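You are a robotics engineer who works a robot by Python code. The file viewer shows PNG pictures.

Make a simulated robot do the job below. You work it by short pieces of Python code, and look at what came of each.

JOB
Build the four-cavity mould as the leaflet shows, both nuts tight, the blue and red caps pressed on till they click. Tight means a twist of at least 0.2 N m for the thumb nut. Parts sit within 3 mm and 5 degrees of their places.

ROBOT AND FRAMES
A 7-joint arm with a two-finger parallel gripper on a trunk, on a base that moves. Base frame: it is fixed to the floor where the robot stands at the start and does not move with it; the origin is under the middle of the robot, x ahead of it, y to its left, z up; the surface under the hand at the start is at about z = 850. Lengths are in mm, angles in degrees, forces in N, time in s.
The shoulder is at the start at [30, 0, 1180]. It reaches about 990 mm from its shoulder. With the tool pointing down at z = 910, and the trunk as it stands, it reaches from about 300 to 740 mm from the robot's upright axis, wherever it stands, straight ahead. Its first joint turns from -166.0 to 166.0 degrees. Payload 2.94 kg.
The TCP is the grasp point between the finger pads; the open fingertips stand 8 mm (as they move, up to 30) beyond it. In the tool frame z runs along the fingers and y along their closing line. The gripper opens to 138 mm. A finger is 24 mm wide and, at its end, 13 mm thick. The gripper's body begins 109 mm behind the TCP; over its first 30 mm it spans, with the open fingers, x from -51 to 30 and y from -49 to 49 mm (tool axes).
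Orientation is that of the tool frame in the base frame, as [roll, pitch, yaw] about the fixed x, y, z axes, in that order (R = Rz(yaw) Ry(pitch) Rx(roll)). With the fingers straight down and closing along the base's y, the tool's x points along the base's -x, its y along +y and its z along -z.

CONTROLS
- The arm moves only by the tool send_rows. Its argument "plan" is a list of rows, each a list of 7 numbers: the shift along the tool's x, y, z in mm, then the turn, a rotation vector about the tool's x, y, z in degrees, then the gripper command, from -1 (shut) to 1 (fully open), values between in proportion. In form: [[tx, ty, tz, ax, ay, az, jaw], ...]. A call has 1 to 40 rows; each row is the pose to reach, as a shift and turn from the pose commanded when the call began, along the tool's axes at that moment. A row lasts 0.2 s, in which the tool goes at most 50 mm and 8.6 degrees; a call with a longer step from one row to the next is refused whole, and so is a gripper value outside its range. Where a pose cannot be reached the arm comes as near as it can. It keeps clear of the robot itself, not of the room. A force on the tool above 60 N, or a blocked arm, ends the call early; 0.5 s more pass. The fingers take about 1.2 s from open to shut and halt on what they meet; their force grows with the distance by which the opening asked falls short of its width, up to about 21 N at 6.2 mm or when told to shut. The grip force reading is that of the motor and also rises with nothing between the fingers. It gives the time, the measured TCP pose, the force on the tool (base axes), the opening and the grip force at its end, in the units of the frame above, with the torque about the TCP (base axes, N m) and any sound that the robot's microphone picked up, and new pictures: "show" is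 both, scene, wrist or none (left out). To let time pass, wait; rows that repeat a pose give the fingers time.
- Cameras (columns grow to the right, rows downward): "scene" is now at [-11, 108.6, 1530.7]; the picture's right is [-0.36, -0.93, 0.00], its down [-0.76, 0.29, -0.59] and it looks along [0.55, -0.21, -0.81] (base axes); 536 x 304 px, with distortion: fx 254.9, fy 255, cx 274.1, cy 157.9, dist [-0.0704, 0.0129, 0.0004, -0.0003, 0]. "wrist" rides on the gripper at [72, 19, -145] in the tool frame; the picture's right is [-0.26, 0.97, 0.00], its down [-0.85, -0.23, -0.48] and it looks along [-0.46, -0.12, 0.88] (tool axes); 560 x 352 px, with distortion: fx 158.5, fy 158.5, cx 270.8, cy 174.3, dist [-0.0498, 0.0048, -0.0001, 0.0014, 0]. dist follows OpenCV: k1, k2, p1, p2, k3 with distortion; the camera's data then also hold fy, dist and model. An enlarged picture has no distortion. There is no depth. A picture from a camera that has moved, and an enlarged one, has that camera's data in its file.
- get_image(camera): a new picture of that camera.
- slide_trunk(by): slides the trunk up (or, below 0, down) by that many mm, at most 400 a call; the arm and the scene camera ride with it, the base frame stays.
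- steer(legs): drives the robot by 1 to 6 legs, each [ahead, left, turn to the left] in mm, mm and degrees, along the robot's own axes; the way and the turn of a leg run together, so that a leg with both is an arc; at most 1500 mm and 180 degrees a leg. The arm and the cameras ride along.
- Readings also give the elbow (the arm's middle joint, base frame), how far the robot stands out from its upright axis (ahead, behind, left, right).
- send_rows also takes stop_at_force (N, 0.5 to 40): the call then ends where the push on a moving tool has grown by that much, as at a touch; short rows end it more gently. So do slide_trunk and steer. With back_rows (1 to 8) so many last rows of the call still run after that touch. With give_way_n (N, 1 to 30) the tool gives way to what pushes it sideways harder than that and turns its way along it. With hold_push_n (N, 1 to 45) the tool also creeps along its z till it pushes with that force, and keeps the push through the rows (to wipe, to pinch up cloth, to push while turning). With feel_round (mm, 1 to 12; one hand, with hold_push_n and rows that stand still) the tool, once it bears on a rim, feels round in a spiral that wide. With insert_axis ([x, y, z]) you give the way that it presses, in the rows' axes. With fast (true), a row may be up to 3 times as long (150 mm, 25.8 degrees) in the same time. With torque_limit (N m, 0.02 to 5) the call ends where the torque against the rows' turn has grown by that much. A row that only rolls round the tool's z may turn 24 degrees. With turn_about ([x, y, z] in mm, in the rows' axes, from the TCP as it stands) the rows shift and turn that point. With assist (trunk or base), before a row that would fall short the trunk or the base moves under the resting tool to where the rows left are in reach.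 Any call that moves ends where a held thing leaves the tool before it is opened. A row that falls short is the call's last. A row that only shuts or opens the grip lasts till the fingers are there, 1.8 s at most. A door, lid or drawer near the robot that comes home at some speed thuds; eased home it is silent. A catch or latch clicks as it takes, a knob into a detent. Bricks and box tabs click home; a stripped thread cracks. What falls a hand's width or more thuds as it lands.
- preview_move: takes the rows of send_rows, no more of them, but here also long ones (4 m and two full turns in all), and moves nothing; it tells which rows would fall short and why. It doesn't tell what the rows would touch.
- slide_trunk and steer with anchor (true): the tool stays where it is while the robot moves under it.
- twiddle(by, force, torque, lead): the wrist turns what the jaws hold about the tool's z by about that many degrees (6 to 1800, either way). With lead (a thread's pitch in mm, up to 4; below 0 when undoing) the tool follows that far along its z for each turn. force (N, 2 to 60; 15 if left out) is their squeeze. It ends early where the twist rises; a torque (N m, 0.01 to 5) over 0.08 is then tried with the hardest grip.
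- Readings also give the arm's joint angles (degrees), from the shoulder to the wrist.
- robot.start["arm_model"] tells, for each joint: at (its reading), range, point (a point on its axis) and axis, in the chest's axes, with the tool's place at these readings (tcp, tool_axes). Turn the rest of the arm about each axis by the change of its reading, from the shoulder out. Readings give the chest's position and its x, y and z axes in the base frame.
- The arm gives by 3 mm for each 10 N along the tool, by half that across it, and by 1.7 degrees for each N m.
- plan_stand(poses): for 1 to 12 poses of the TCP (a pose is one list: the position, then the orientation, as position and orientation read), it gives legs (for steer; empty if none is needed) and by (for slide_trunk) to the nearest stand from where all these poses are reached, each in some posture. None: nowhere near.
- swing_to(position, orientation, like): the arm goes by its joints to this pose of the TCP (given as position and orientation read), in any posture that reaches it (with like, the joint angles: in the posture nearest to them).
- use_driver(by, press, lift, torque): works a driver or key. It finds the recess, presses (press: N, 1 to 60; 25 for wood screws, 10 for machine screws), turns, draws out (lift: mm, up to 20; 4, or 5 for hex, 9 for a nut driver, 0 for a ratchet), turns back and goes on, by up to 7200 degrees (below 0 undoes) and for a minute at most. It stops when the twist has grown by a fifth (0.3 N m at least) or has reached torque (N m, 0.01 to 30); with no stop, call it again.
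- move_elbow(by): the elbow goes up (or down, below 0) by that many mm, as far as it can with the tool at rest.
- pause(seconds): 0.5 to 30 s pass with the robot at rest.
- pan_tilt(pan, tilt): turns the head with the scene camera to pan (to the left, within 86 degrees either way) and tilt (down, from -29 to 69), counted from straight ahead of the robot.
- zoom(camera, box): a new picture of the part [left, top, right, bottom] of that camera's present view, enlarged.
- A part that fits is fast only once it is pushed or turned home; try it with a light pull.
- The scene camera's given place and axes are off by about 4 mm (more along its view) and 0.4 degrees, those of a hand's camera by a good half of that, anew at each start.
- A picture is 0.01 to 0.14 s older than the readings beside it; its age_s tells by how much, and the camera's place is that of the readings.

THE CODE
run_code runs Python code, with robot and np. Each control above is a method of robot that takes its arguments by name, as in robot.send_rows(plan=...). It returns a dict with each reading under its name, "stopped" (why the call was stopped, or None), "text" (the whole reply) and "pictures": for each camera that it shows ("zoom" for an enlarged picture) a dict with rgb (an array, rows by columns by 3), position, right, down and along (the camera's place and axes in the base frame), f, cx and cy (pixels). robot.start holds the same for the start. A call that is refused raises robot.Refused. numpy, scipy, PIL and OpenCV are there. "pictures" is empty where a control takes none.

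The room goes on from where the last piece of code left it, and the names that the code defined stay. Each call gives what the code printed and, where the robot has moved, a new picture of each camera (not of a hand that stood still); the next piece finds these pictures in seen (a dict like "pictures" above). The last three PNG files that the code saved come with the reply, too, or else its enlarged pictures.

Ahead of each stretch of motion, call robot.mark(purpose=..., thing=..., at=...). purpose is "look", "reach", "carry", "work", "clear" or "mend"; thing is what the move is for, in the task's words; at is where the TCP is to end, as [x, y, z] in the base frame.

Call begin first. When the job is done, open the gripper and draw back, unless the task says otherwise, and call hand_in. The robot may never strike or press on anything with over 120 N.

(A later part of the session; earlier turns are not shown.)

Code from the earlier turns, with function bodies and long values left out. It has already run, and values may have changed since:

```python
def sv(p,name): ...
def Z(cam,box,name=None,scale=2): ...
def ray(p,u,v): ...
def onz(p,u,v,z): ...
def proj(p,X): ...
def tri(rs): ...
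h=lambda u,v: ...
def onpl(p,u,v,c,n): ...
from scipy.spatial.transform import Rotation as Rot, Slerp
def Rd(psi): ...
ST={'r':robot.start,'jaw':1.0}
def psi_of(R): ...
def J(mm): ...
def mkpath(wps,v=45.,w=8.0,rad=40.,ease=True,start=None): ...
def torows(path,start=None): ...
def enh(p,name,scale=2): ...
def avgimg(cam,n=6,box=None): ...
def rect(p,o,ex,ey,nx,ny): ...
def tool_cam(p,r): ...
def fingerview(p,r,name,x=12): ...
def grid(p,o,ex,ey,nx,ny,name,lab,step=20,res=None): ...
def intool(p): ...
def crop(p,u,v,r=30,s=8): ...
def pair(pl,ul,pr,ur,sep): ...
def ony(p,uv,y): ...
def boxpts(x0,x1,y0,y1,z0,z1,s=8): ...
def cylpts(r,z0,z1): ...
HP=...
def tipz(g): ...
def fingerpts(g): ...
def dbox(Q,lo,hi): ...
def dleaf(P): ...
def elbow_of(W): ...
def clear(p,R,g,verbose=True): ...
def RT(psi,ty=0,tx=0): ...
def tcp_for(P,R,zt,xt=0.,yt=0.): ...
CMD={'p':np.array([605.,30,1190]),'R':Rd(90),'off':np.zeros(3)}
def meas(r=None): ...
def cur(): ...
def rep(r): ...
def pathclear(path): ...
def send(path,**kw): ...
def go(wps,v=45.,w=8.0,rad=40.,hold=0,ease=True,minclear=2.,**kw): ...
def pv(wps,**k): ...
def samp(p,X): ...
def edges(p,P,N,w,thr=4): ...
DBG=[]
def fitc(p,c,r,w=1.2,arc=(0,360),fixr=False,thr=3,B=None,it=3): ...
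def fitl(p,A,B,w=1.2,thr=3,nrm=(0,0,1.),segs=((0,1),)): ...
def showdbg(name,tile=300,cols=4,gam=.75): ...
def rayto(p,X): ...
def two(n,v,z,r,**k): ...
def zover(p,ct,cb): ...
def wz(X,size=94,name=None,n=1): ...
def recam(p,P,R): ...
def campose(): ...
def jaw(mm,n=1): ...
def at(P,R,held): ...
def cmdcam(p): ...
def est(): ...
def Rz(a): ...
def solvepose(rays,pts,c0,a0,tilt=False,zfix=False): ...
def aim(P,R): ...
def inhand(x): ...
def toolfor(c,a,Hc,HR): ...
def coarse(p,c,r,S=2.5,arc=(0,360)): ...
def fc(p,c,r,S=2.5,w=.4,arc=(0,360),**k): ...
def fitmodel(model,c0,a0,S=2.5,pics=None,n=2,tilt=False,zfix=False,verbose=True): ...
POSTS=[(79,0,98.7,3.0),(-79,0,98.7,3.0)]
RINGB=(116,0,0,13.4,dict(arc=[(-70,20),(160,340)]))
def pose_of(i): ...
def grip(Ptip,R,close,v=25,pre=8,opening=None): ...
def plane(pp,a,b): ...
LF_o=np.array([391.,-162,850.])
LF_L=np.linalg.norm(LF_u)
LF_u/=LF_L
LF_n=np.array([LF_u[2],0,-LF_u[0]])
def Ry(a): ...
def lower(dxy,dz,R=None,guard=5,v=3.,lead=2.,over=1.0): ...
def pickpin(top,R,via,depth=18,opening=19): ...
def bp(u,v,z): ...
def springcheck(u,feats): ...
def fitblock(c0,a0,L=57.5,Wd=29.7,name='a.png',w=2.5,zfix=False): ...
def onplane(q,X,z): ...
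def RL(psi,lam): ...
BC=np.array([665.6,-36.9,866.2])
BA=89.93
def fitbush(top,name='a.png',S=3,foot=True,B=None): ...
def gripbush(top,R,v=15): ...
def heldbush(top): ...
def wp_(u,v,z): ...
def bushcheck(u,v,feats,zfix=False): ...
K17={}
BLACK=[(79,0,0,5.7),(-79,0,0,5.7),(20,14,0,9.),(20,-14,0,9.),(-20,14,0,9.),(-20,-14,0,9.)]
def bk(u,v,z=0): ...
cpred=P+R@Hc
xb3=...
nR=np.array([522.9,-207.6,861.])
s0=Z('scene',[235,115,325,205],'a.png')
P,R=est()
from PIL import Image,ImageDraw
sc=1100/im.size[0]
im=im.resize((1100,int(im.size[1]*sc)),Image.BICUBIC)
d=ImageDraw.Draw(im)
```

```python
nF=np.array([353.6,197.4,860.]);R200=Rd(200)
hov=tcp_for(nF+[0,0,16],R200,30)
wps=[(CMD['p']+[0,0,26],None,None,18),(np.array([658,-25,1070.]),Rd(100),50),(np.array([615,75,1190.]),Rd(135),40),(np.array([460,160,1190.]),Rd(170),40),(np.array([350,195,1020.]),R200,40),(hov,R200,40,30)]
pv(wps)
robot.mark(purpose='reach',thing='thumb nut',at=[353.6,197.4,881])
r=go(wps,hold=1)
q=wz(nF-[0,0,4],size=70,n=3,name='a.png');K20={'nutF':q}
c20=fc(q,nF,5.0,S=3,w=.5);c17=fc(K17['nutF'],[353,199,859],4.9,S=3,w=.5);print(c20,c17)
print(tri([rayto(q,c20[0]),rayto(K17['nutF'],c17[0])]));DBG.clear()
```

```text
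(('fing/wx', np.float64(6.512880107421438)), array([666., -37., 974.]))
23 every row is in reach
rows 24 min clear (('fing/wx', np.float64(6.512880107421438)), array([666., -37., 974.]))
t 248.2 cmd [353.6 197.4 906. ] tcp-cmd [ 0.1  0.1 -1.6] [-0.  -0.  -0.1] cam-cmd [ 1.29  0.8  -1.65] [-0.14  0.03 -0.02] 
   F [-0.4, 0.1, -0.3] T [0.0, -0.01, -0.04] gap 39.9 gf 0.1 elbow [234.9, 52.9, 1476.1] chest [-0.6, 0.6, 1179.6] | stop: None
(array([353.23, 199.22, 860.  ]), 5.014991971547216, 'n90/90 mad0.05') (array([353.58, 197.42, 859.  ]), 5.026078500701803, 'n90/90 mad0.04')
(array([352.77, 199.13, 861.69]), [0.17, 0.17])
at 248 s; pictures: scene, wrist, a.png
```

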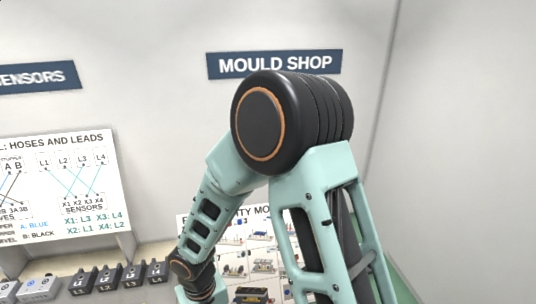

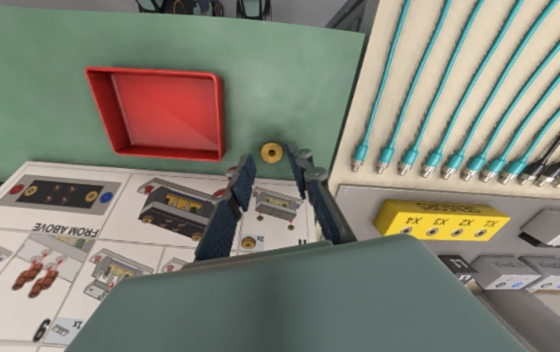

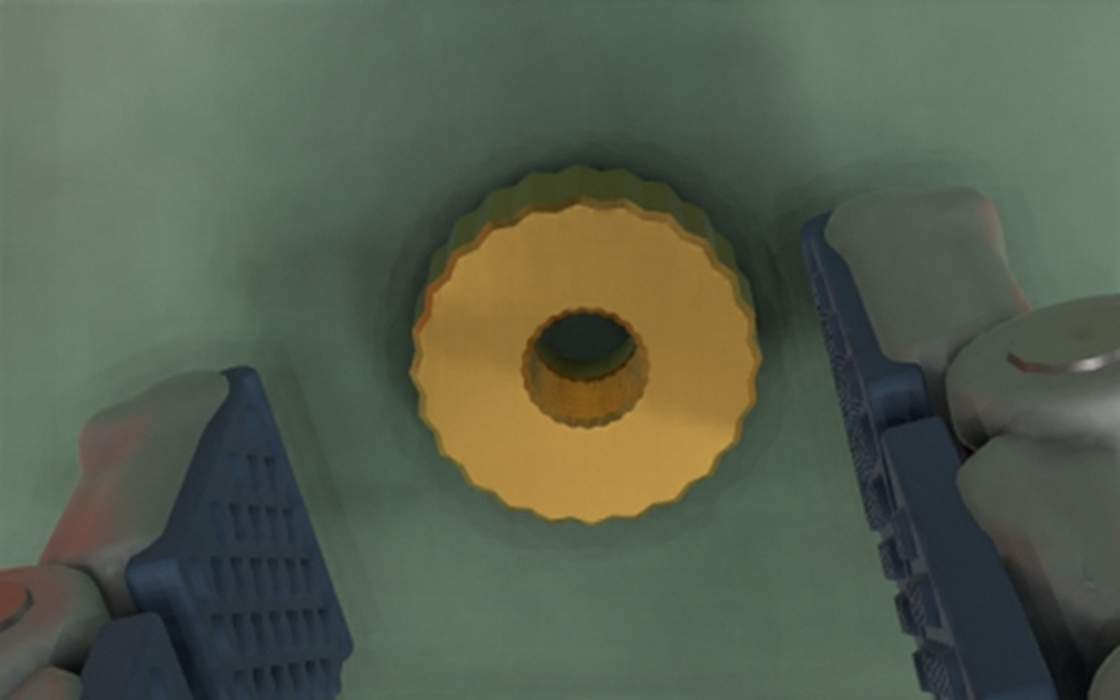

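```python
ct=fc(q,[353.0,199.2,861],5.0,S=1,w=.4);print(ct);c0=ct[0]
co=fc(q,c0,13.4,S=.8,w=.7,arc=(-70,110));print('outer',co)
ps=200
for z,rr,arc in((-8,4.4,(ps+140,ps+220)),(-12,4.4,(ps+150,ps+210)),(-8,13.6,(ps-55,ps+40))):
    cl=fc(q,c0+[0,0,z],rr,S=.8,w=.45,arc=arc,fixr=True);print(z,cl,zover(q,cl[0],c0))
showdbg('a.png');DBG.clear()
z1=Z('wrist',[235,180,315,260]);Image.fromarray(z1['rgb']).rotate(180).resize((900,900)).save('b.png')
z2=Z('wrist',[0,165,240,255]);Image.fromarray(z2['rgb']).rotate(180).resize((1400,525),Image.LANCZOS).save('c.png')
```

```text
(array([352.85, 199.18, 861.  ]), 4.987935453879729, 'n90/90 mad0.05')
outer (array([352.26, 199.1 , 861.  ]), 13.429932800531088, 'n35/45 mad0.15')
-8 (array([352.69, 199.19, 853.  ]), 4.4, 'n20/20 mad0.03') [352.85 199.2  852.56]
-12 (array([354.24, 199.32, 849.  ]), 4.4, 'n15/15 mad0.05') [352.85 199.19 852.83]
-8 (array([352.83, 199.21, 853.  ]), 13.6, 'n23/24 mad0.13') [352.85 199.21 852.96]
at 248 s; pictures: a.png, b.png, c.png
```

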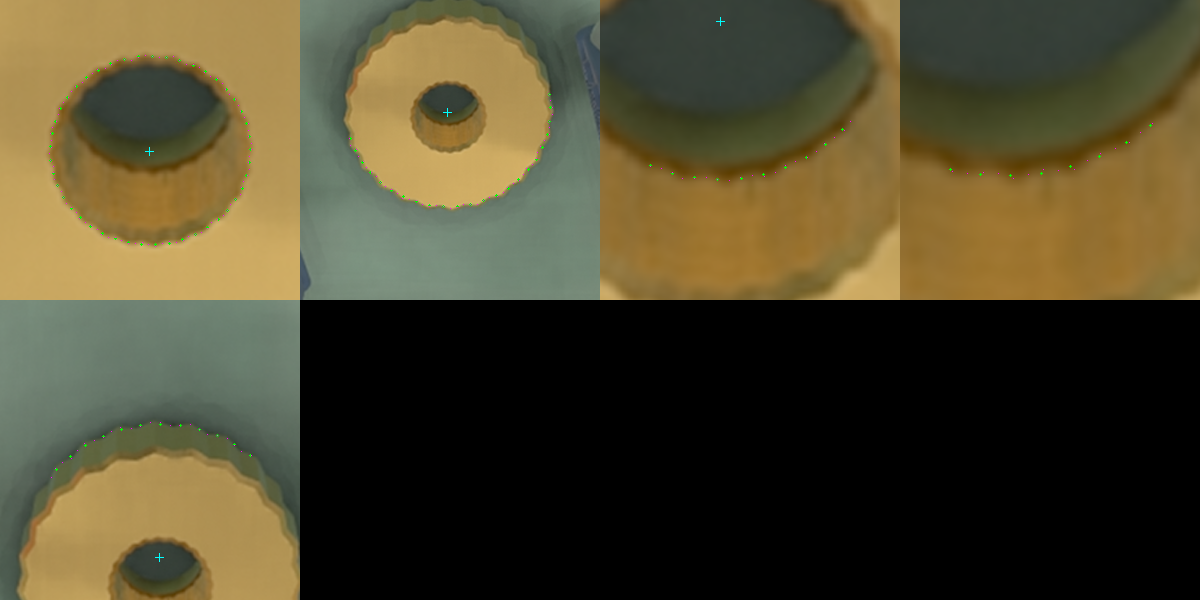

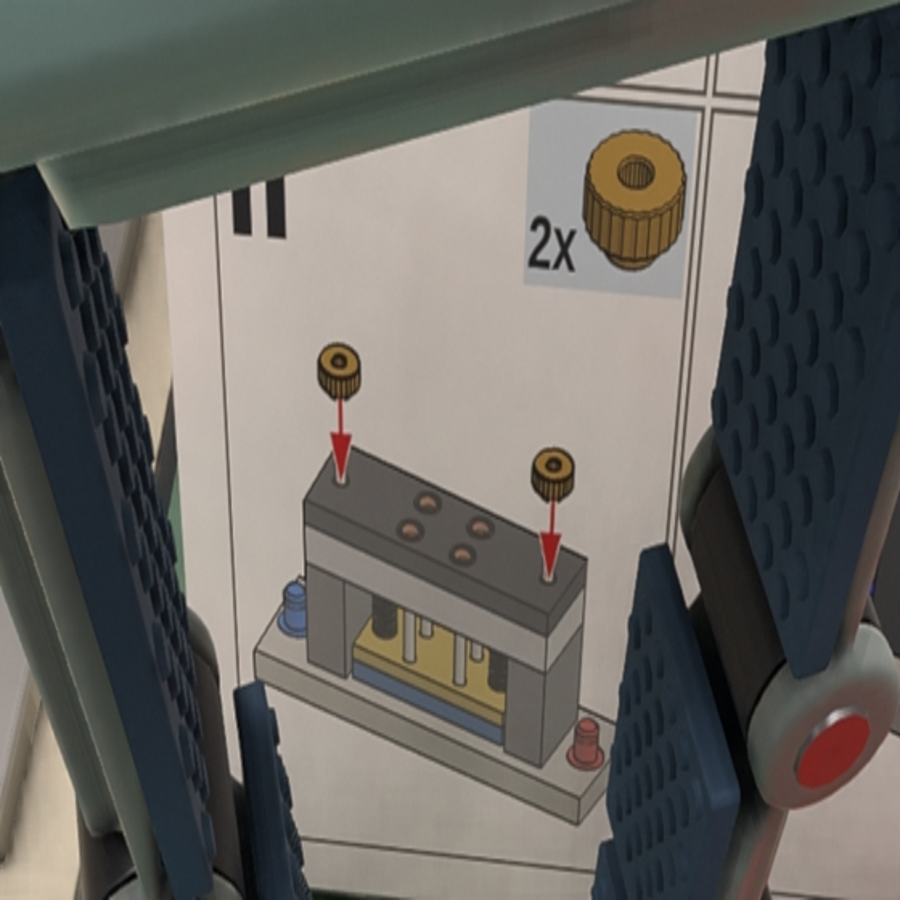

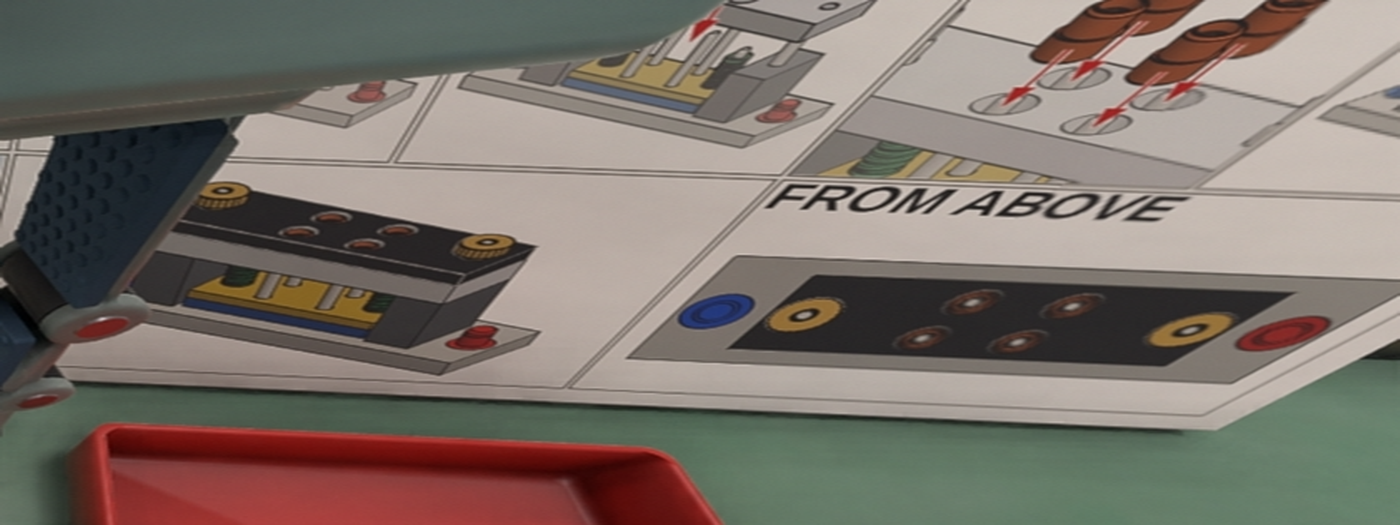

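```python
nF=np.array([352.85,199.2,861.0])
tg,Rt=aim(tcp_for(nF-[0,0,10.3],R200,tipz(27)),R200);print(tg)
r=go([(tg+[0,0,6],Rt,None,20),(tg,Rt,None,8)],hold=1,stop_at_force=6)
P,R=est();q=wz(nF,size=70,n=2);c=fc(q,nF,5.0,S=2,w=.5);print(c,R.T@(c[0]-P));DBG.clear()
```

```text
[352.16 198.75 882.01]
rows 5 min clear (('fing/leaf', np.float64(15.060631459932416)), array([352., 199., 882.]))
t 249.6 cmd [352.16 198.75 882.01] tcp-cmd [-1.36 -0.85 -1.51] [-0.07  0.01 -0.16] cam-cmd [-0.42  0.88 -0.83] [-0.12  0.11 -0.14] 
   F [0.4, 0.8, 0.6] T [-0.03, -0.05, -0.01] gap 39.9 gf 0.1 elbow [249.0, 63.7, 1459.1] chest [-0.5, 0.6, 1179.6] | stop: None
(array([352.88, 198.9 , 861.  ]), 5.0068933918196405, 'n90/90 mad0.05') [-1.58 -0.42 19.84]
at 250 s; pictures: scene, wrist, 1047_zoom.png, 1048_zoom.png
```

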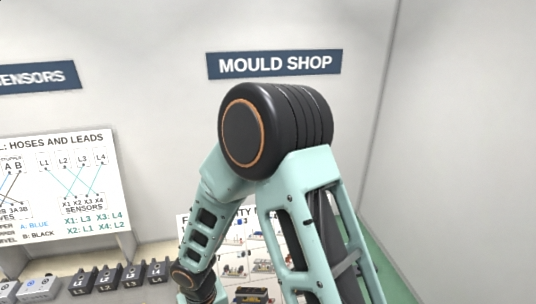

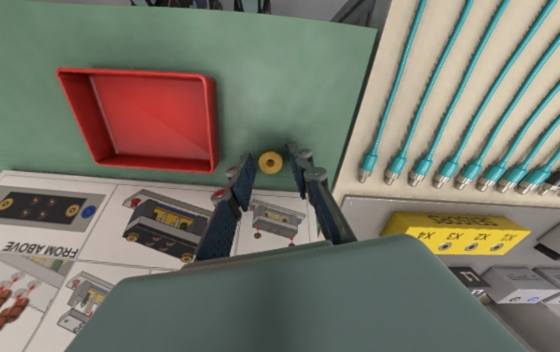

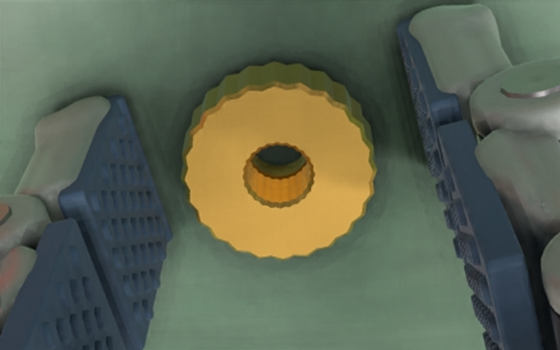

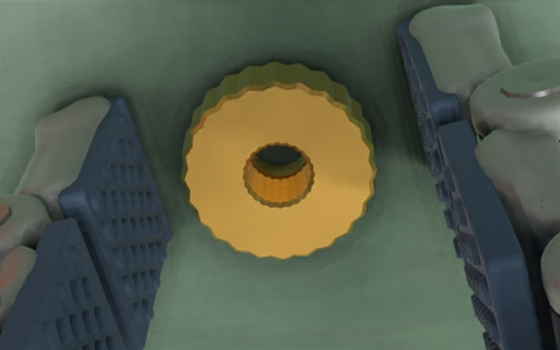

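```python
tg=CMD['p']+R@np.array([-1.5,-0.4,0])
r=go([(tg,None,None,3)],ease=False,hold=1)
r=jaw(18)
P,R=est();q=wz(nF,size=70,n=3,name='a.png');c=fc(q,nF,5.0,S=2,w=.5);Hn=R.T@(c[0]-P);print(c,Hn);DBG.clear()
```

```text
rows 2 min clear (('fing/leaf', np.float64(13.720287352790255)), array([354., 199., 882.]))
t 250.1 cmd [353.7  198.88 882.  ] tcp-cmd [ 0.1  -0.38 -1.7 ] [-0.03 -0.08 -0.16] cam-cmd [ 0.84  1.57 -0.56] [-0.11 -0.02 -0.07] 
   F [0.4, 1.3, 0.7] T [-0.01, -0.03, -0.04] gap 39.9 gf 0.1 elbow [246.8, 62.7, 1458.8] chest [-0.4, 0.6, 1179.6] | stop: None
t 251.4 cmd [353.7  198.88 882.  ] tcp-cmd [-0.1  -0.88 -1.8 ] [-0.13 -0.11 -0.16] cam-cmd [ 0.62  1.08 -0.68] [-0.14 -0.01 -0.08] 
   F [-0.7, -0.6, 0.3] T [-0.01, 0.03, -0.02] gap 26.3 gf 20.3 elbow [246.8, 62.7, 1458.8] chest [-0.5, 0.6, 1179.6] | stop: None
    mean force: [0.08, -0.07, 0.08]
(array([352.93, 198.61, 861.  ]), 4.991825794964971, 'n86/90 mad0.05') [ 1.12  0.03 19.76]
at 251 s; pictures: scene, wrist, a.png
```

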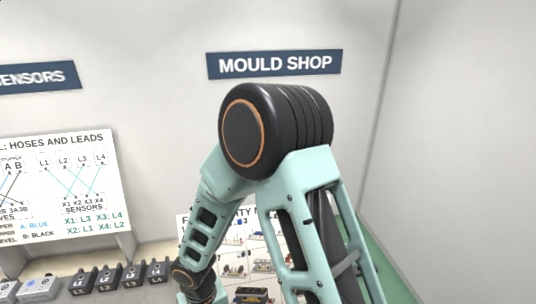

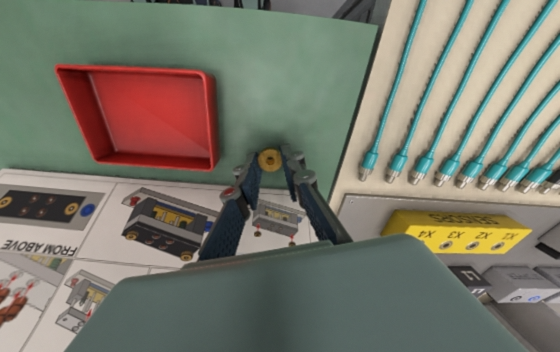

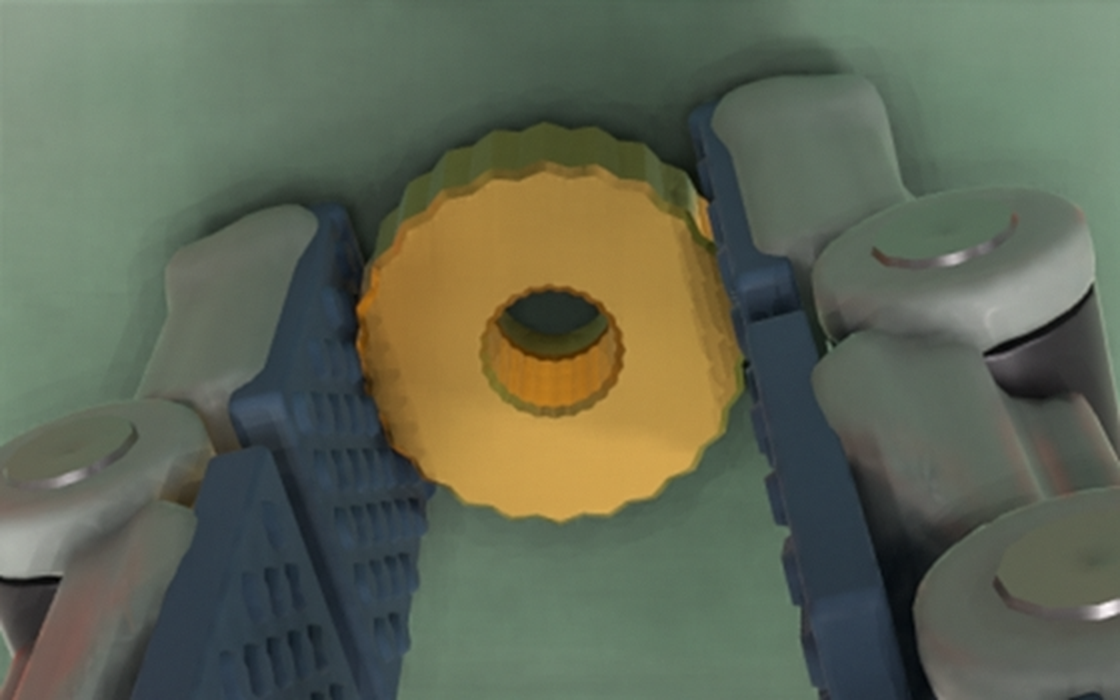

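```python
Hn=np.array([1.12,0.03,19.76]);Hnb=Hn+[0,0,13]
HP['held']=boxpts(-13,15,-14,14,19,33)
pB=bp(79,0,98.7)
for psi in range(70,320,10):
    Rr=Rd(psi);print(psi,clear(at(pB+[0,0,-14],Rr,np.array([0,0,32.8])),Rr,35,False),end='; ')
tg=at(pB+[0,0,5],R200,Hnb)
wps=[(CMD['p']+[0,0,15],None,None,20),(np.array([350,195,1020.]),R200,None),(np.array([460,160,1190.]),R200,None),(np.array([610,80,1190.]),R200,None),(np.array([tg[0]-4,tg[1]+2,1085.]),R200,None,40),(tg+[-1,0,30],R200,None,25),(tg,R200,None,12)]
print();pv(wps)
```

```text
70 ('cam/wx', np.float64(-7.117414160507337)); 80 ('cam/wx', np.float64(5.801512338336124)); 90 ('body/wx', np.float64(12.803483316375264)); 100 ('body/wx', np.float64(8.164809911102225)); 110 ('body/wx', np.float64(5.155920454770012)); 120 ('body/wx', np.float64(3.868238530937788)); 130 ('body/wx', np.float64(4.340889703262633)); 140 ('rear/wx', np.float64(2.685543983592197)); 150 ('rear/wx', np.float64(1.770162319584415)); 160 ('rear/wx', np.float64(2.6788627357379937)); 170 ('rear/wx', np.float64(5.384034829732514)); 180 ('rear/wx', np.float64(9.803483316375264)); 190 ('rear/wx', np.float64(5.384034829732514)); 200 ('rear/wx', np.float64(2.6788627357379937)); 210 ('rear/wx', np.float64(1.770162319584415)); 220 ('rear/wx', np.float64(2.685543983592197)); 230 ('body/wx', np.float64(4.340889703262633)); 240 ('body/wx', np.float64(3.868238530937788)); 250 ('body/wx', np.float64(5.155920454770012)); 260 ('body/wx', np.float64(8.164809911102225)); 270 ('body/wx', np.float64(12.803483316375264)); 280 ('body/wx', np.float64(8.164809911102225)); 290 ('body/wx', np.float64(5.155920454770012)); 300 ('body/wx', np.float64(3.868238530937788)); 310 ('body/wx', np.float64(4.340889703262633)); 
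(('rear/wx', np.float64(1.6161463961580012)), array([ 667.,   42., 1003.]))
22 every row is in reach
at 251 s; pictures: scene, wrist
```

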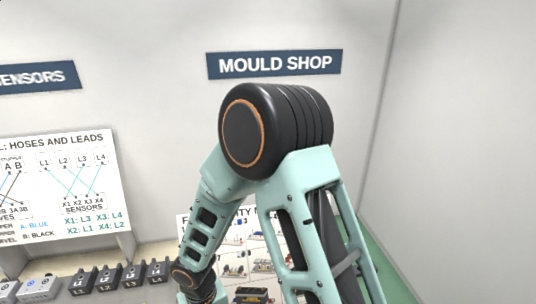

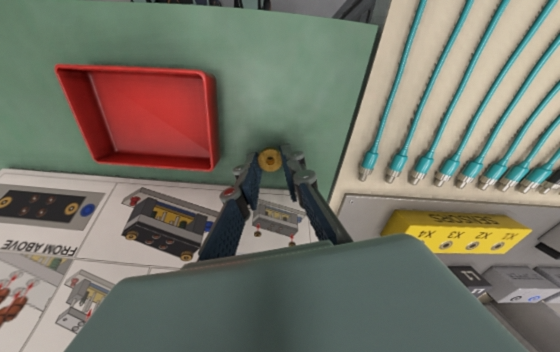

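```python
HP['rear']=boxpts(-52,-31,-25,25,-168,-110)
R185=Rd(185)
tg=at(pB+[-0.5,0,5],R185,Hnb)
wps=[(CMD['p']+[0,0,15],None,None,20),(np.array([350,195,1020.]),R200,None),(np.array([460,160,1190.]),Rd(195),None),(np.array([610,80,1190.]),Rd(188),None),(np.array([tg[0]-6,tg[1]+2,1085.]),R185,None,40),(tg+[-1,0,30],R185,None,25),(tg,R185,None,12)]
robot.mark(purpose='carry',thing='thumb nut',at=[666,42,995])
r=go(wps,hold=2)
P,R=est();nt=P+R@Hn
q=wz(nt,size=70,n=3);c=fc(q,nt,5.0,S=2,w=.5);print(c,R.T@(c[0]-P));DBG.clear()
q=wz(nt+[0,-25,-15],size=160,name='b.png')
```

```text
rows 24 min clear (('rear/wx', np.float64(7.204112712767824)), array([ 666.,   42., 1003.]))
t 256.3 cmd [ 666.31   42.17 1002.66] tcp-cmd [-0.81  0.23 -1.76] [-0.4  -0.03 -0.1 ] cam-cmd [ 0.54  1.73 -0.98] [-0.35  0.   -0.12] 
   F [-1.2, -0.4, -1.2] T [-0.02, -0.01, 0.0] gap 26.3 gf 20.4 elbow [335.9, -29.5, 1372.7] chest [-0.5, 0.6, 1179.4] | stop: None
    mean force: [0.14, 0.01, -0.1]
(array([665.1 ,  42.93, 981.53]), 5.006328400643747, 'n88/90 mad0.05') [ 1.08  0.01 19.76]
at 256 s; pictures: scene, wrist, b.png
```

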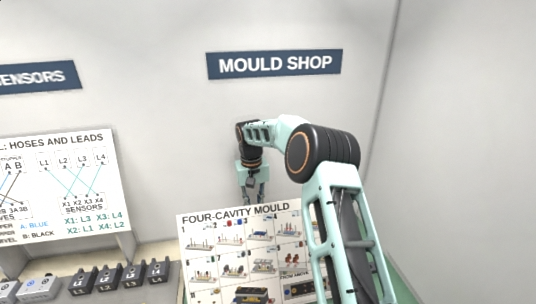

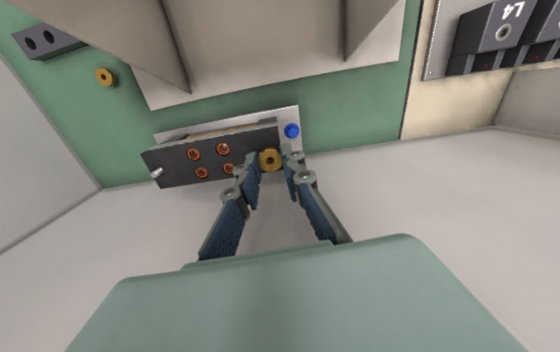

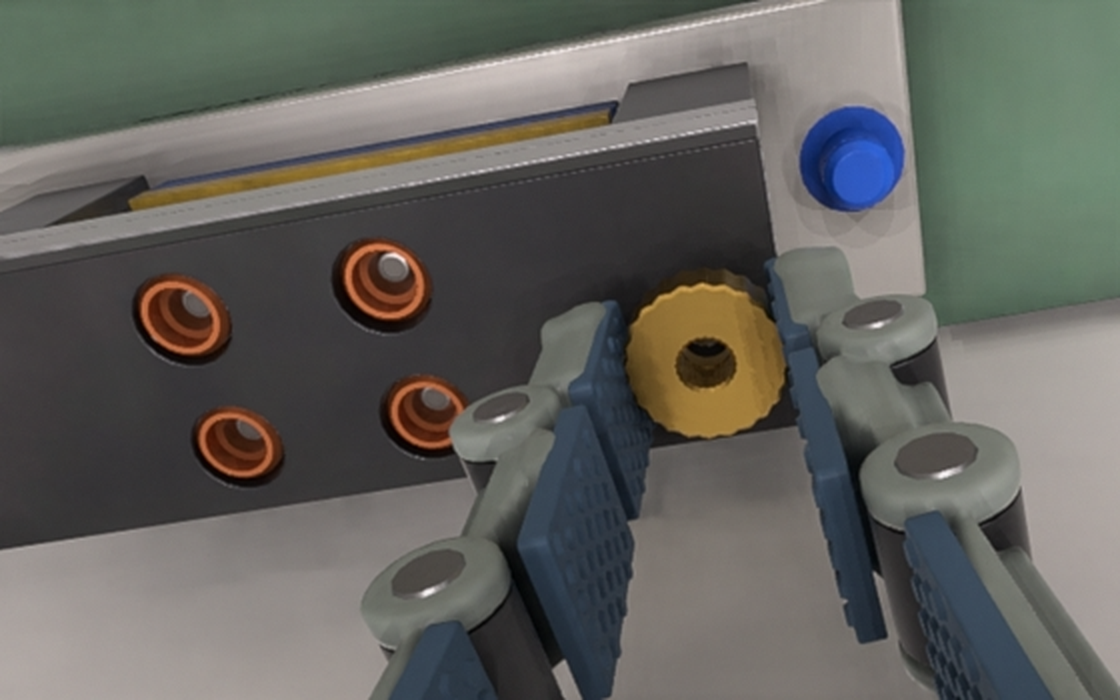

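```python
print(POSTS,RINGB)
REF=[(-79,0,98.7,3.0),(116,0,17.5,6.2,dict(arc=(-100,110)))]+[RINGB if np.isscalar(RINGB[0]) else RINGB[0]]
REF=[(-79,0,98.7,3.0),(116,0,17.5,6.2),(116,0,0,13.4,dict(arc=(100,290),fixr=True))]
x1,_,_=fitmodel(REF,BC,BA,S=2.5);print('post',x1[:3]+Rz(x1[3])@[79,0,98.7])
INS=[(u,v,84,6.15,dict(w=.5)) for u,v in((20,14),(-20,14),(-20,-14))]
x2,_,_=fitmodel([REF[0]]+INS,BC,BA,S=1.5);print('post',x2[:3]+Rz(x2[3])@[79,0,98.7])
q=wz(nt,size=40,n=3,name='b.png')
showdbg('a.png');DBG.clear()
```

```text
[(79, 0, 98.7, 3.0), (-79, 0, 98.7, 3.0)] (116, 0, 0, 13.4, {'arc': [(-70, 20), (160, 340)]})
   (-79, 0, 98.7) [ 665.09 -115.12  964.9 ] 2.97 n86/90 mad0.02
   (116, 0, 17.5) [665.23  79.37 883.7 ] 6.31 n87/90 mad0.04
   (116, 0, 0) [665.36  79.57 866.2 ] 13.4 n48/48 mad0.04
 pose [665.31 -36.5  865.81  89.95   0.    -0.  ] res 0.1
post [665.37  42.5  964.51]
   (-79, 0, 98.7) [ 665.09 -115.12  964.9 ] 2.97 n88/90 mad0.03
   (20, 14, 84) [651.15 -16.19 950.2 ] 6.14 n89/90 mad0.02
   (-20, 14, 84) [651.3  -57.01 950.2 ] 6.15 n89/90 mad0.02
   (-20, -14, 84) [679.2  -57.22 950.2 ] 6.14 n90/90 mad0.01
 pose [665.43 -36.98 865.67  89.87   0.    -0.  ] res 0.55
post [665.61  42.02 964.37]
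at 256 s; pictures: b.png, a.png
```

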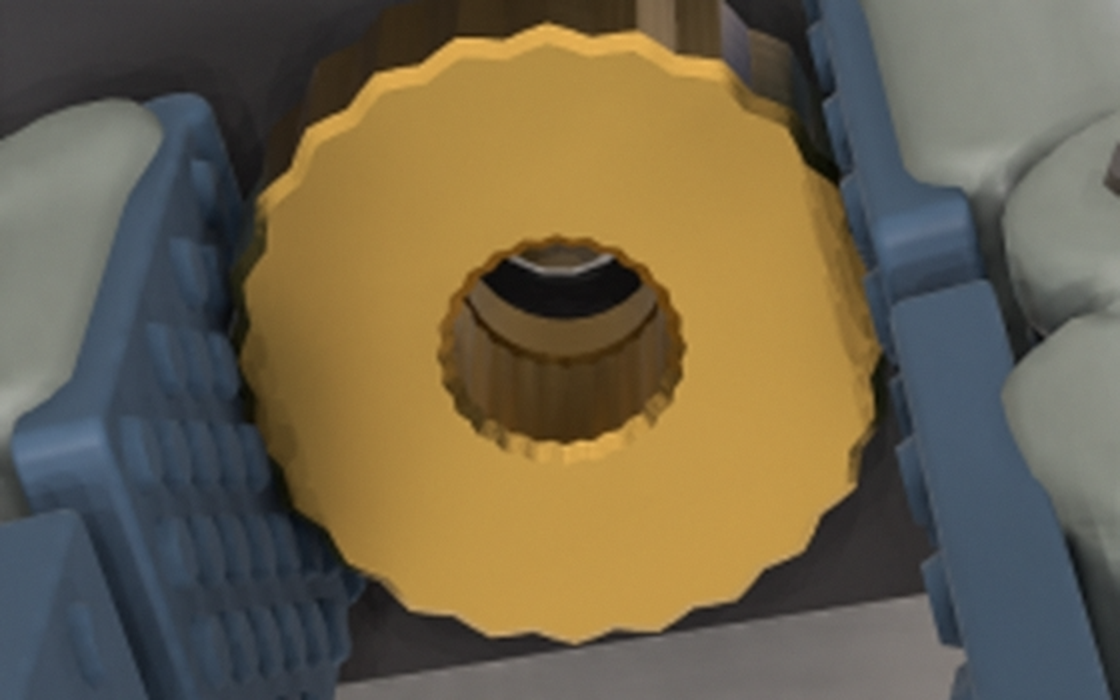

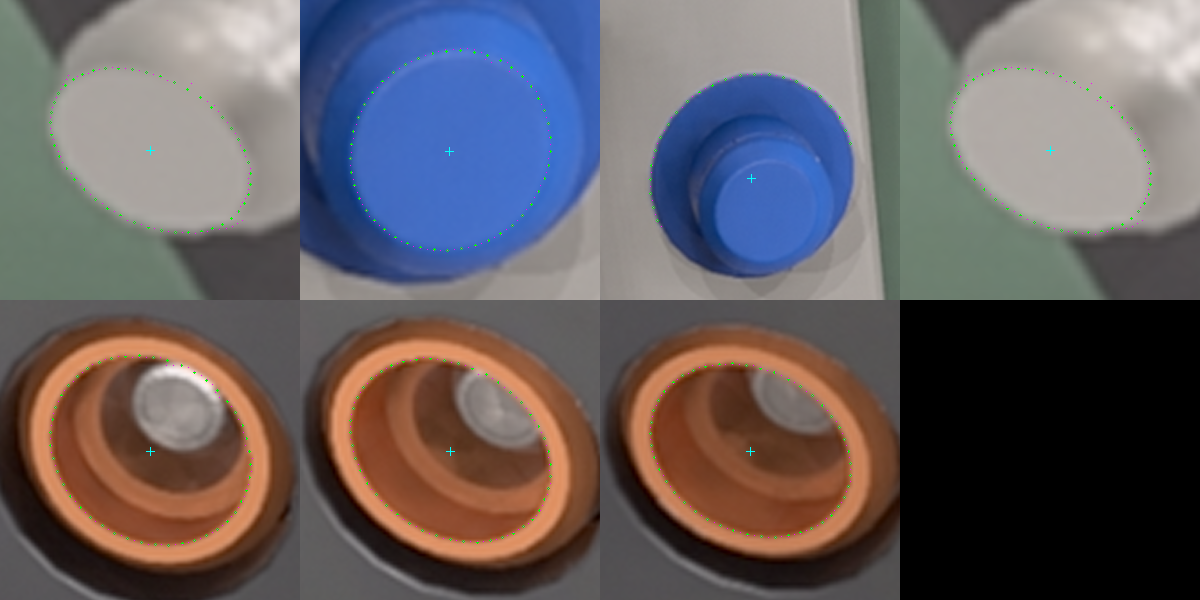

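```python
P0=CMD['p']+[0.3,-0.4,0]
r=go([(P0-[0,0,2],None,None,2.),(P0-[0,0,16],None,None,1.2)],ease=False,rad=0,hold=2,stop_at_force=3)
def nutstate(name=None,top=True):
    P,R=est();x1,_,_=fitmodel(REF,BC,BA,S=2.5,verbose=False);pp=x1[:3]+Rz(x1[3])@[79,0,98.7]
    nt=P+R@Hn;q=wz(nt,size=50,n=2,name=name);c=fc(q,nt,5.0,S=2,w=.5);DBG.clear()
    print('post',pp,'nut',c,'nut-post',c[0]-pp,'nut in tool',R.T@(c[0]-P),'post in tool',R.T@(pp-P));return pp,c[0]
nutstate('b.png')
```

```text
rows 15 min clear (('rear/wx', np.float64(6.904112712767869)), array([ 667.,   42., 1000.]))
t 259.1 cmd [666.93  41.63 990.32] tcp-cmd [-0.63 -0.03 -1.12] [-0.3  -0.03  0.  ] cam-cmd [ 0.35  1.99 -1.62] [-0.39 -0.01 -0.11] 
   F [-0.4, -0.2, -0.5] T [0.05, -0.02, 0.02] gap 25.9 gf 19.9 elbow [340.9, -26.7, 1364.7] chest [-0.5, 0.6, 1179.4] | stop: stopped in row 12: the force on the tool changed by as much as was asked; the commanded pose now lies on the row's line, as far along as the tool got
    stopped in row 12: the force on the tool changed by as much as was asked; the commanded pose now lies on the row's line, as far along as the tool got
 pose [665.05 -36.72 866.84  90.01   0.     0.  ] res 0.08
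post [665.04  42.28 965.54] nut (array([665.6 ,  42.35, 969.19]), 5.014574062136704, 'n88/90 mad0.05') nut-post [0.56 0.06 3.65] nut in tool [ 1.2  -0.04 19.76] post in tool [ 1.76 -0.04 23.41]
at 259 s; pictures: scene, wrist, b.png
```

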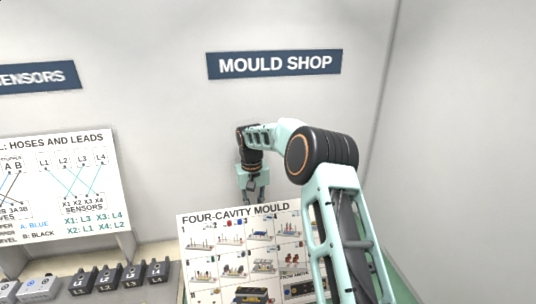

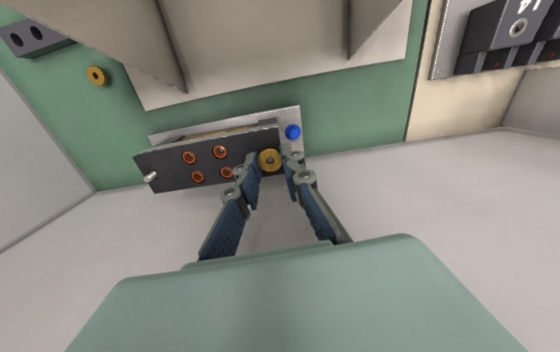

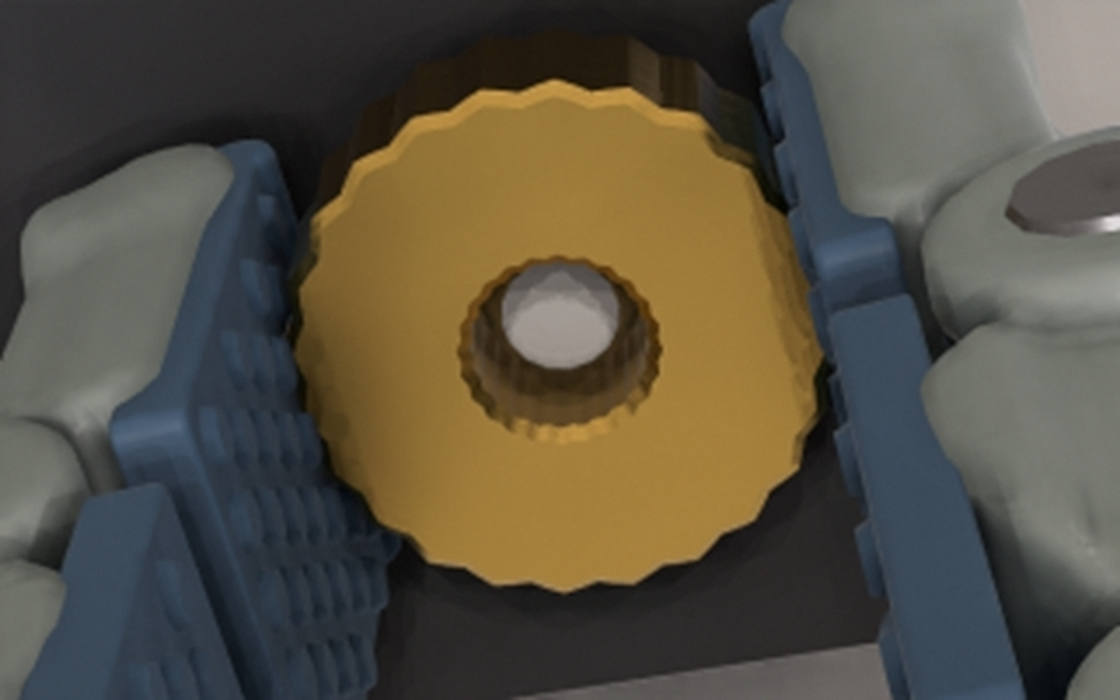

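```python
def stroke(deg,c=(0,0),push=0.,step=16.,lim=0.12,guard=8,lead=1.25,hold=1):
    p0,R0=cur();ps=psi_of(R0)
    assert ps-deg>=84
    n=int(np.ceil(deg/step));th=np.arange(1,n+1)*deg/n
    c=np.array([c[0],c[1],0.]);rows=[]
    for i,t in enumerate(th):
        s=c-Rz(t)@c+[0,0,push*min(1,(i+1)/2)+lead*t/360];rows.append([*map(float,s),0,0,float(t),ST['jaw']])
    rows+=[rows[-1]]*hold
    kw=dict(torque_limit=lim)
    if guard: kw['stop_at_force']=guard
    r=robot.send_rows(plan=rows,**kw);ST['r']=r
    if r['stopped']:
        P,R=meas(r);t=float(np.clip(Rot.from_matrix(R0.T@R).as_rotvec(degrees=True)[2]%360,0,360));t=0 if t>300 else t
        s=c-Rz(t)@c+[0,0,push+lead*t/360]
    else: t=deg;s=np.array(rows[-1][:3])
    CMD['p']=p0+R0@s;CMD['R']=R0@Rz(t);rep(r);print('   turned',t,'psi',psi_of(CMD['R']),'q',r['joint angles']);return r
print(psi_of(CMD['R']))
robot.mark(purpose='work',thing='thumb nut',at=[665.5,42,988])
r=stroke(95,c=(1.35,0),push=1.2,step=8,lim=0.12,guard=8,hold=2)
REF90=[(-79,0,98.7,3.0),(116,0,17.5,6.2),(116,0,0,13.4,dict(arc=(20,160),fixr=True))]
P,R=est();nt=P+R@Hn;q=wz(nt,size=50,n=2,name='b.png');c=fc(q,nt,5.0,S=2,w=.5);print(c,R.T@(c[0]-P));DBG.clear()
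```

```text
-175.00000000000003
Traceback (most recent call last):
  File "code147", line 19, in <module>
    r=stroke(95,c=(1.35,0),push=1.2,step=8,lim=0.12,guard=8,hold=2)
  File "code147", line 3, in stroke
    assert ps-deg>=84
           ^^^^^^^^^^
AssertionError
at 259 s; pictures: none, as the robot has not moved
```

```python
_psi=psi_of
def psi_of(R): return float(np.degrees(np.arctan2(R[1,0],R[0,0]))%360)
r=stroke(95,c=(1.35,0),push=1.2,step=8,lim=0.12,guard=8,hold=2)
P,R=est();nt=P+R@Hn;q=wz(nt,size=50,n=2,name='b.png');c=fc(q,nt,5.0,S=2,w=.5);print(c,R.T@(c[0]-P));DBG.clear()
```

```text
t 262.1 cmd [665.58  40.16 988.79] tcp-cmd [ 0.42  0.54 -0.69] [-0.1  0.  -0.3] cam-cmd [-0.15 -0.22 -0.84] [-0.03  0.04 -0.37] 
   F [0.7, -0.4, 2.5] T [0.0, -0.01, 0.0] gap 25.9 gf 20.0 elbow [333.4, 18.7, 1375.4] chest [-0.7, 0.6, 1179.4] | stop: None
    mean force: [0.03, -0.63, 2.36]
   turned 95 psi 89.99999999999999 q [-2.5, 51.9, 2.2, 62.7, -2.0, 65.4, 95.0]
(array([665.69,  41.48, 968.27]), 5.025569647576506, 'n90/90 mad0.05') [ 1.18 -0.02 19.76]
at 262 s; pictures: scene, wrist, b.png
```

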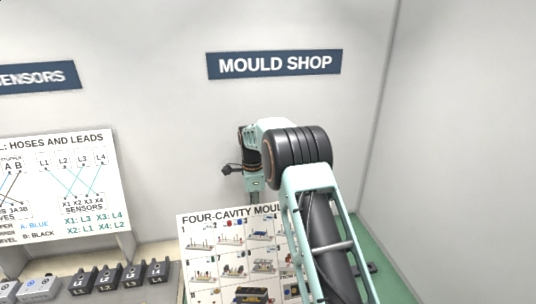

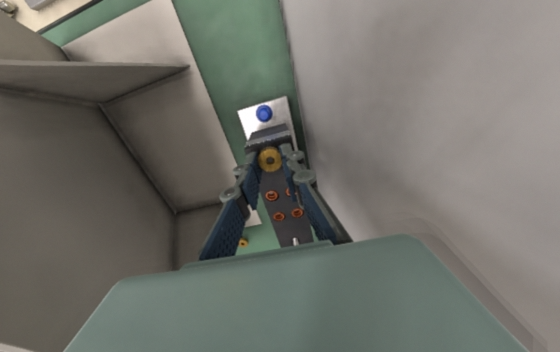

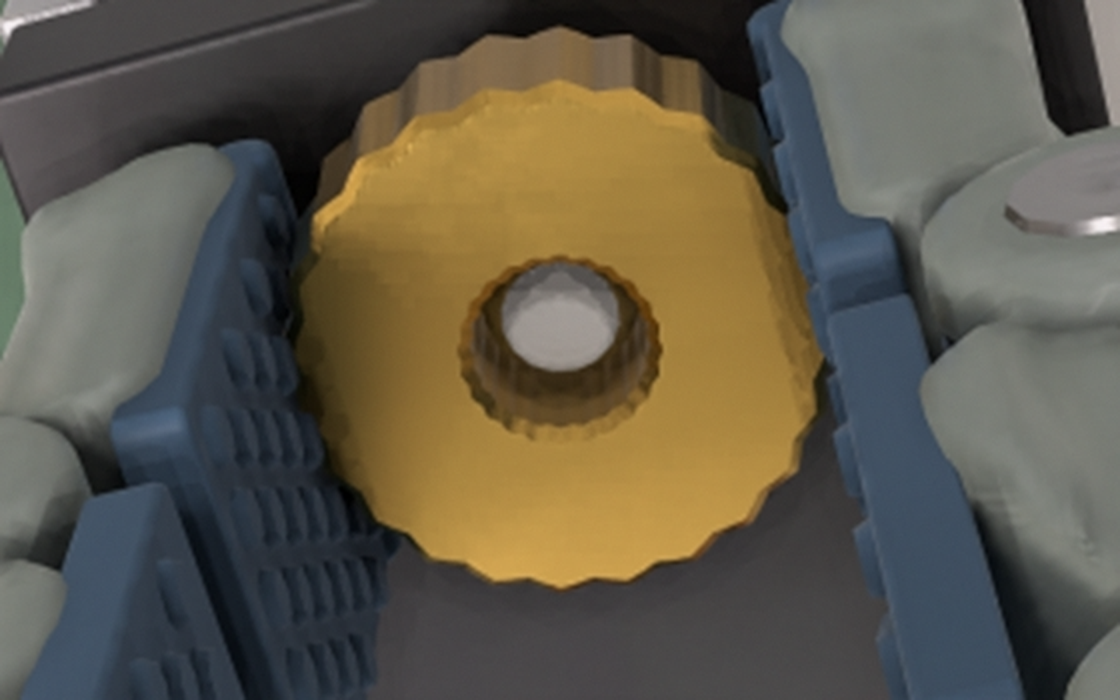

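```python
def back(deg,shift=(0,0,0),step=20.,guard=6,gap=35,close=False):
    p0,R0=cur();assert psi_of(R0)+deg<=290
    n=int(np.ceil(deg/step));j=J(gap);s=np.array(shift,float)
    rows=[[0,0,0,0,0,0,j]]+[[*map(float,s*(i+1)/n),0,0,-deg*(i+1)/n,j] for i in range(n)]
    rows+=[rows[-1]]
    r=robot.send_rows(plan=rows,**({'stop_at_force':guard} if guard else {}));ST['r']=r;ST['jaw']=j
    if not r['stopped']: CMD['p']=p0+R0@s;CMD['R']=R0@Rz(-deg)
    rep(r);print('   psi',psi_of(CMD['R']),'q',r['joint angles']);return r
def nutlook(name=None,z=None):
    P,R=est();z=Hn[2] if z is None else z
    nt=P+R@[0,0,z];q=wz(nt,size=50,n=3,name=name);c,rr,s=fc(q,nt,5.0,S=2.5,w=.5)
    o=np.array(q['position']);c2=o+(c-o)*(5.0/rr)
    ps=psi_of(R);cp=fc(q,c-[0,0,NS['d']],3.0,S=.8,w=.35,arc=(ps+120,ps+270),fixr=True);d=c[2]-zover(q,cp[0],c)[2];NS['d']=d
    DBG.clear();print('nut',c,round(rr,3),s,'in tool',R.T@(c-P),'by size',R.T@(c2-P),'| post under top',round(d,2),cp[2]);return R.T@(c-P)
NS={'d':3.3}
nutlook()
r=back(175,shift=(1.15,0,-0.9),step=14)
hn=nutlook('b.png')
```

```text
nut [665.71  41.52 968.27] 5.017 n87/90 mad0.05 in tool [ 1.22 -0.01 19.76] by size [ 1.45  0.06 19.21] | post under top 4.32 n38/38 mad0.02
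t 265.6 cmd [665.58  41.31 989.69] tcp-cmd [ 0.62  0.89 -1.19] [-0.03 -0.3   0.1 ] cam-cmd [ 1.1   0.81 -1.16] [-0.19 -0.15  0.08] 
   F [0.6, -0.4, -0.1] T [-0.02, 0.0, -0.02] gap 34.8 gf 0.1 elbow [343.4, -63.7, 1352.6] chest [-0.4, 0.6, 1179.5] | stop: None
   psi 265.0 q [14.8, 57.0, 38.0, 62.9, -33.5, 70.0, -64.2]
nut [666.35  42.56 968.76] 5.013 n90/90 mad0.05 in tool [-0.42  0.2  19.76] by size [-0.24  0.25 19.33] | post under top 4.27 n38/38 mad0.02
at 266 s; pictures: scene, wrist, b.png
```

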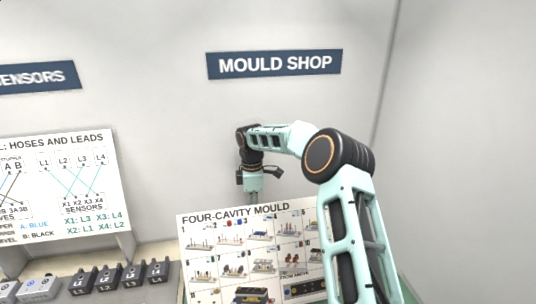

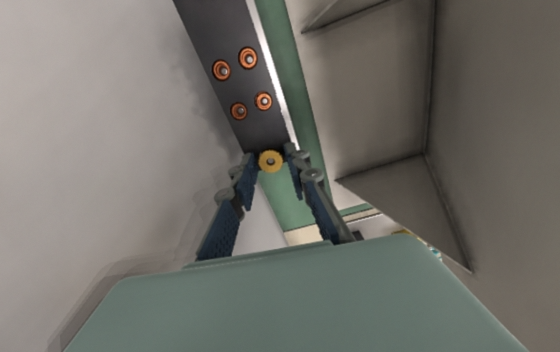

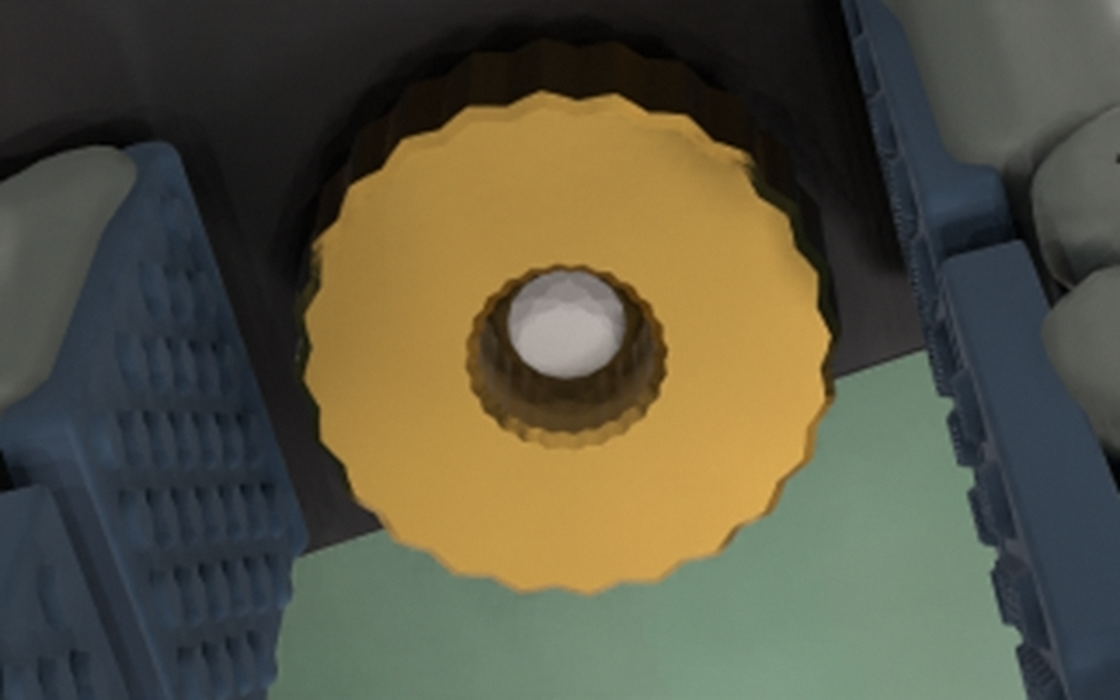

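```python
r=jaw(18)
r=stroke(175,c=(-0.2,0.1),push=0.3,step=16,lim=0.12,guard=10)
hn=nutlook('b.png')
```

```text
t 266.1 cmd [665.58  41.31 989.69] tcp-cmd [ 0.32  0.89 -1.19] [-0.02 -0.2   0.2 ] cam-cmd [ 0.76  0.82 -1.18] [-0.2  -0.13  0.15] 
   F [0.2, -0.4, 0.1] T [-0.01, 0.01, 0.05] gap 26.3 gf 16.3 elbow [343.4, -63.7, 1352.6] chest [-0.5, 0.6, 1179.5] | stop: None
    mean force: [-0.36, 0.1, -0.06]
t 268.9 cmd [665.4   41.72 988.78] tcp-cmd [ 1.   -1.32 -2.08] [ 0.   0.2 -0.1] cam-cmd [ 1.57 -0.52 -2.19] [-0.   -0.02 -0.31] 
   F [0.1, -0.4, 1.1] T [-0.01, -0.05, 0.01] gap 26.3 gf 20.5 elbow [332.4, 9.0, 1373.7] chest [-0.5, 0.6, 1179.8] | stop: None
   turned 175 psi 89.99999999999999 q [-1.7, 52.1, 4.0, 62.6, -3.5, 65.5, 95.9]
nut [666.65  40.41 966.89] 5.0 n80/90 mad0.06 in tool [-0.39 -0.   19.76] by size [-0.4  -0.   19.77] | post under top 3.7 n38/38 mad0.02
at 269 s; pictures: scene, wrist, b.png
```

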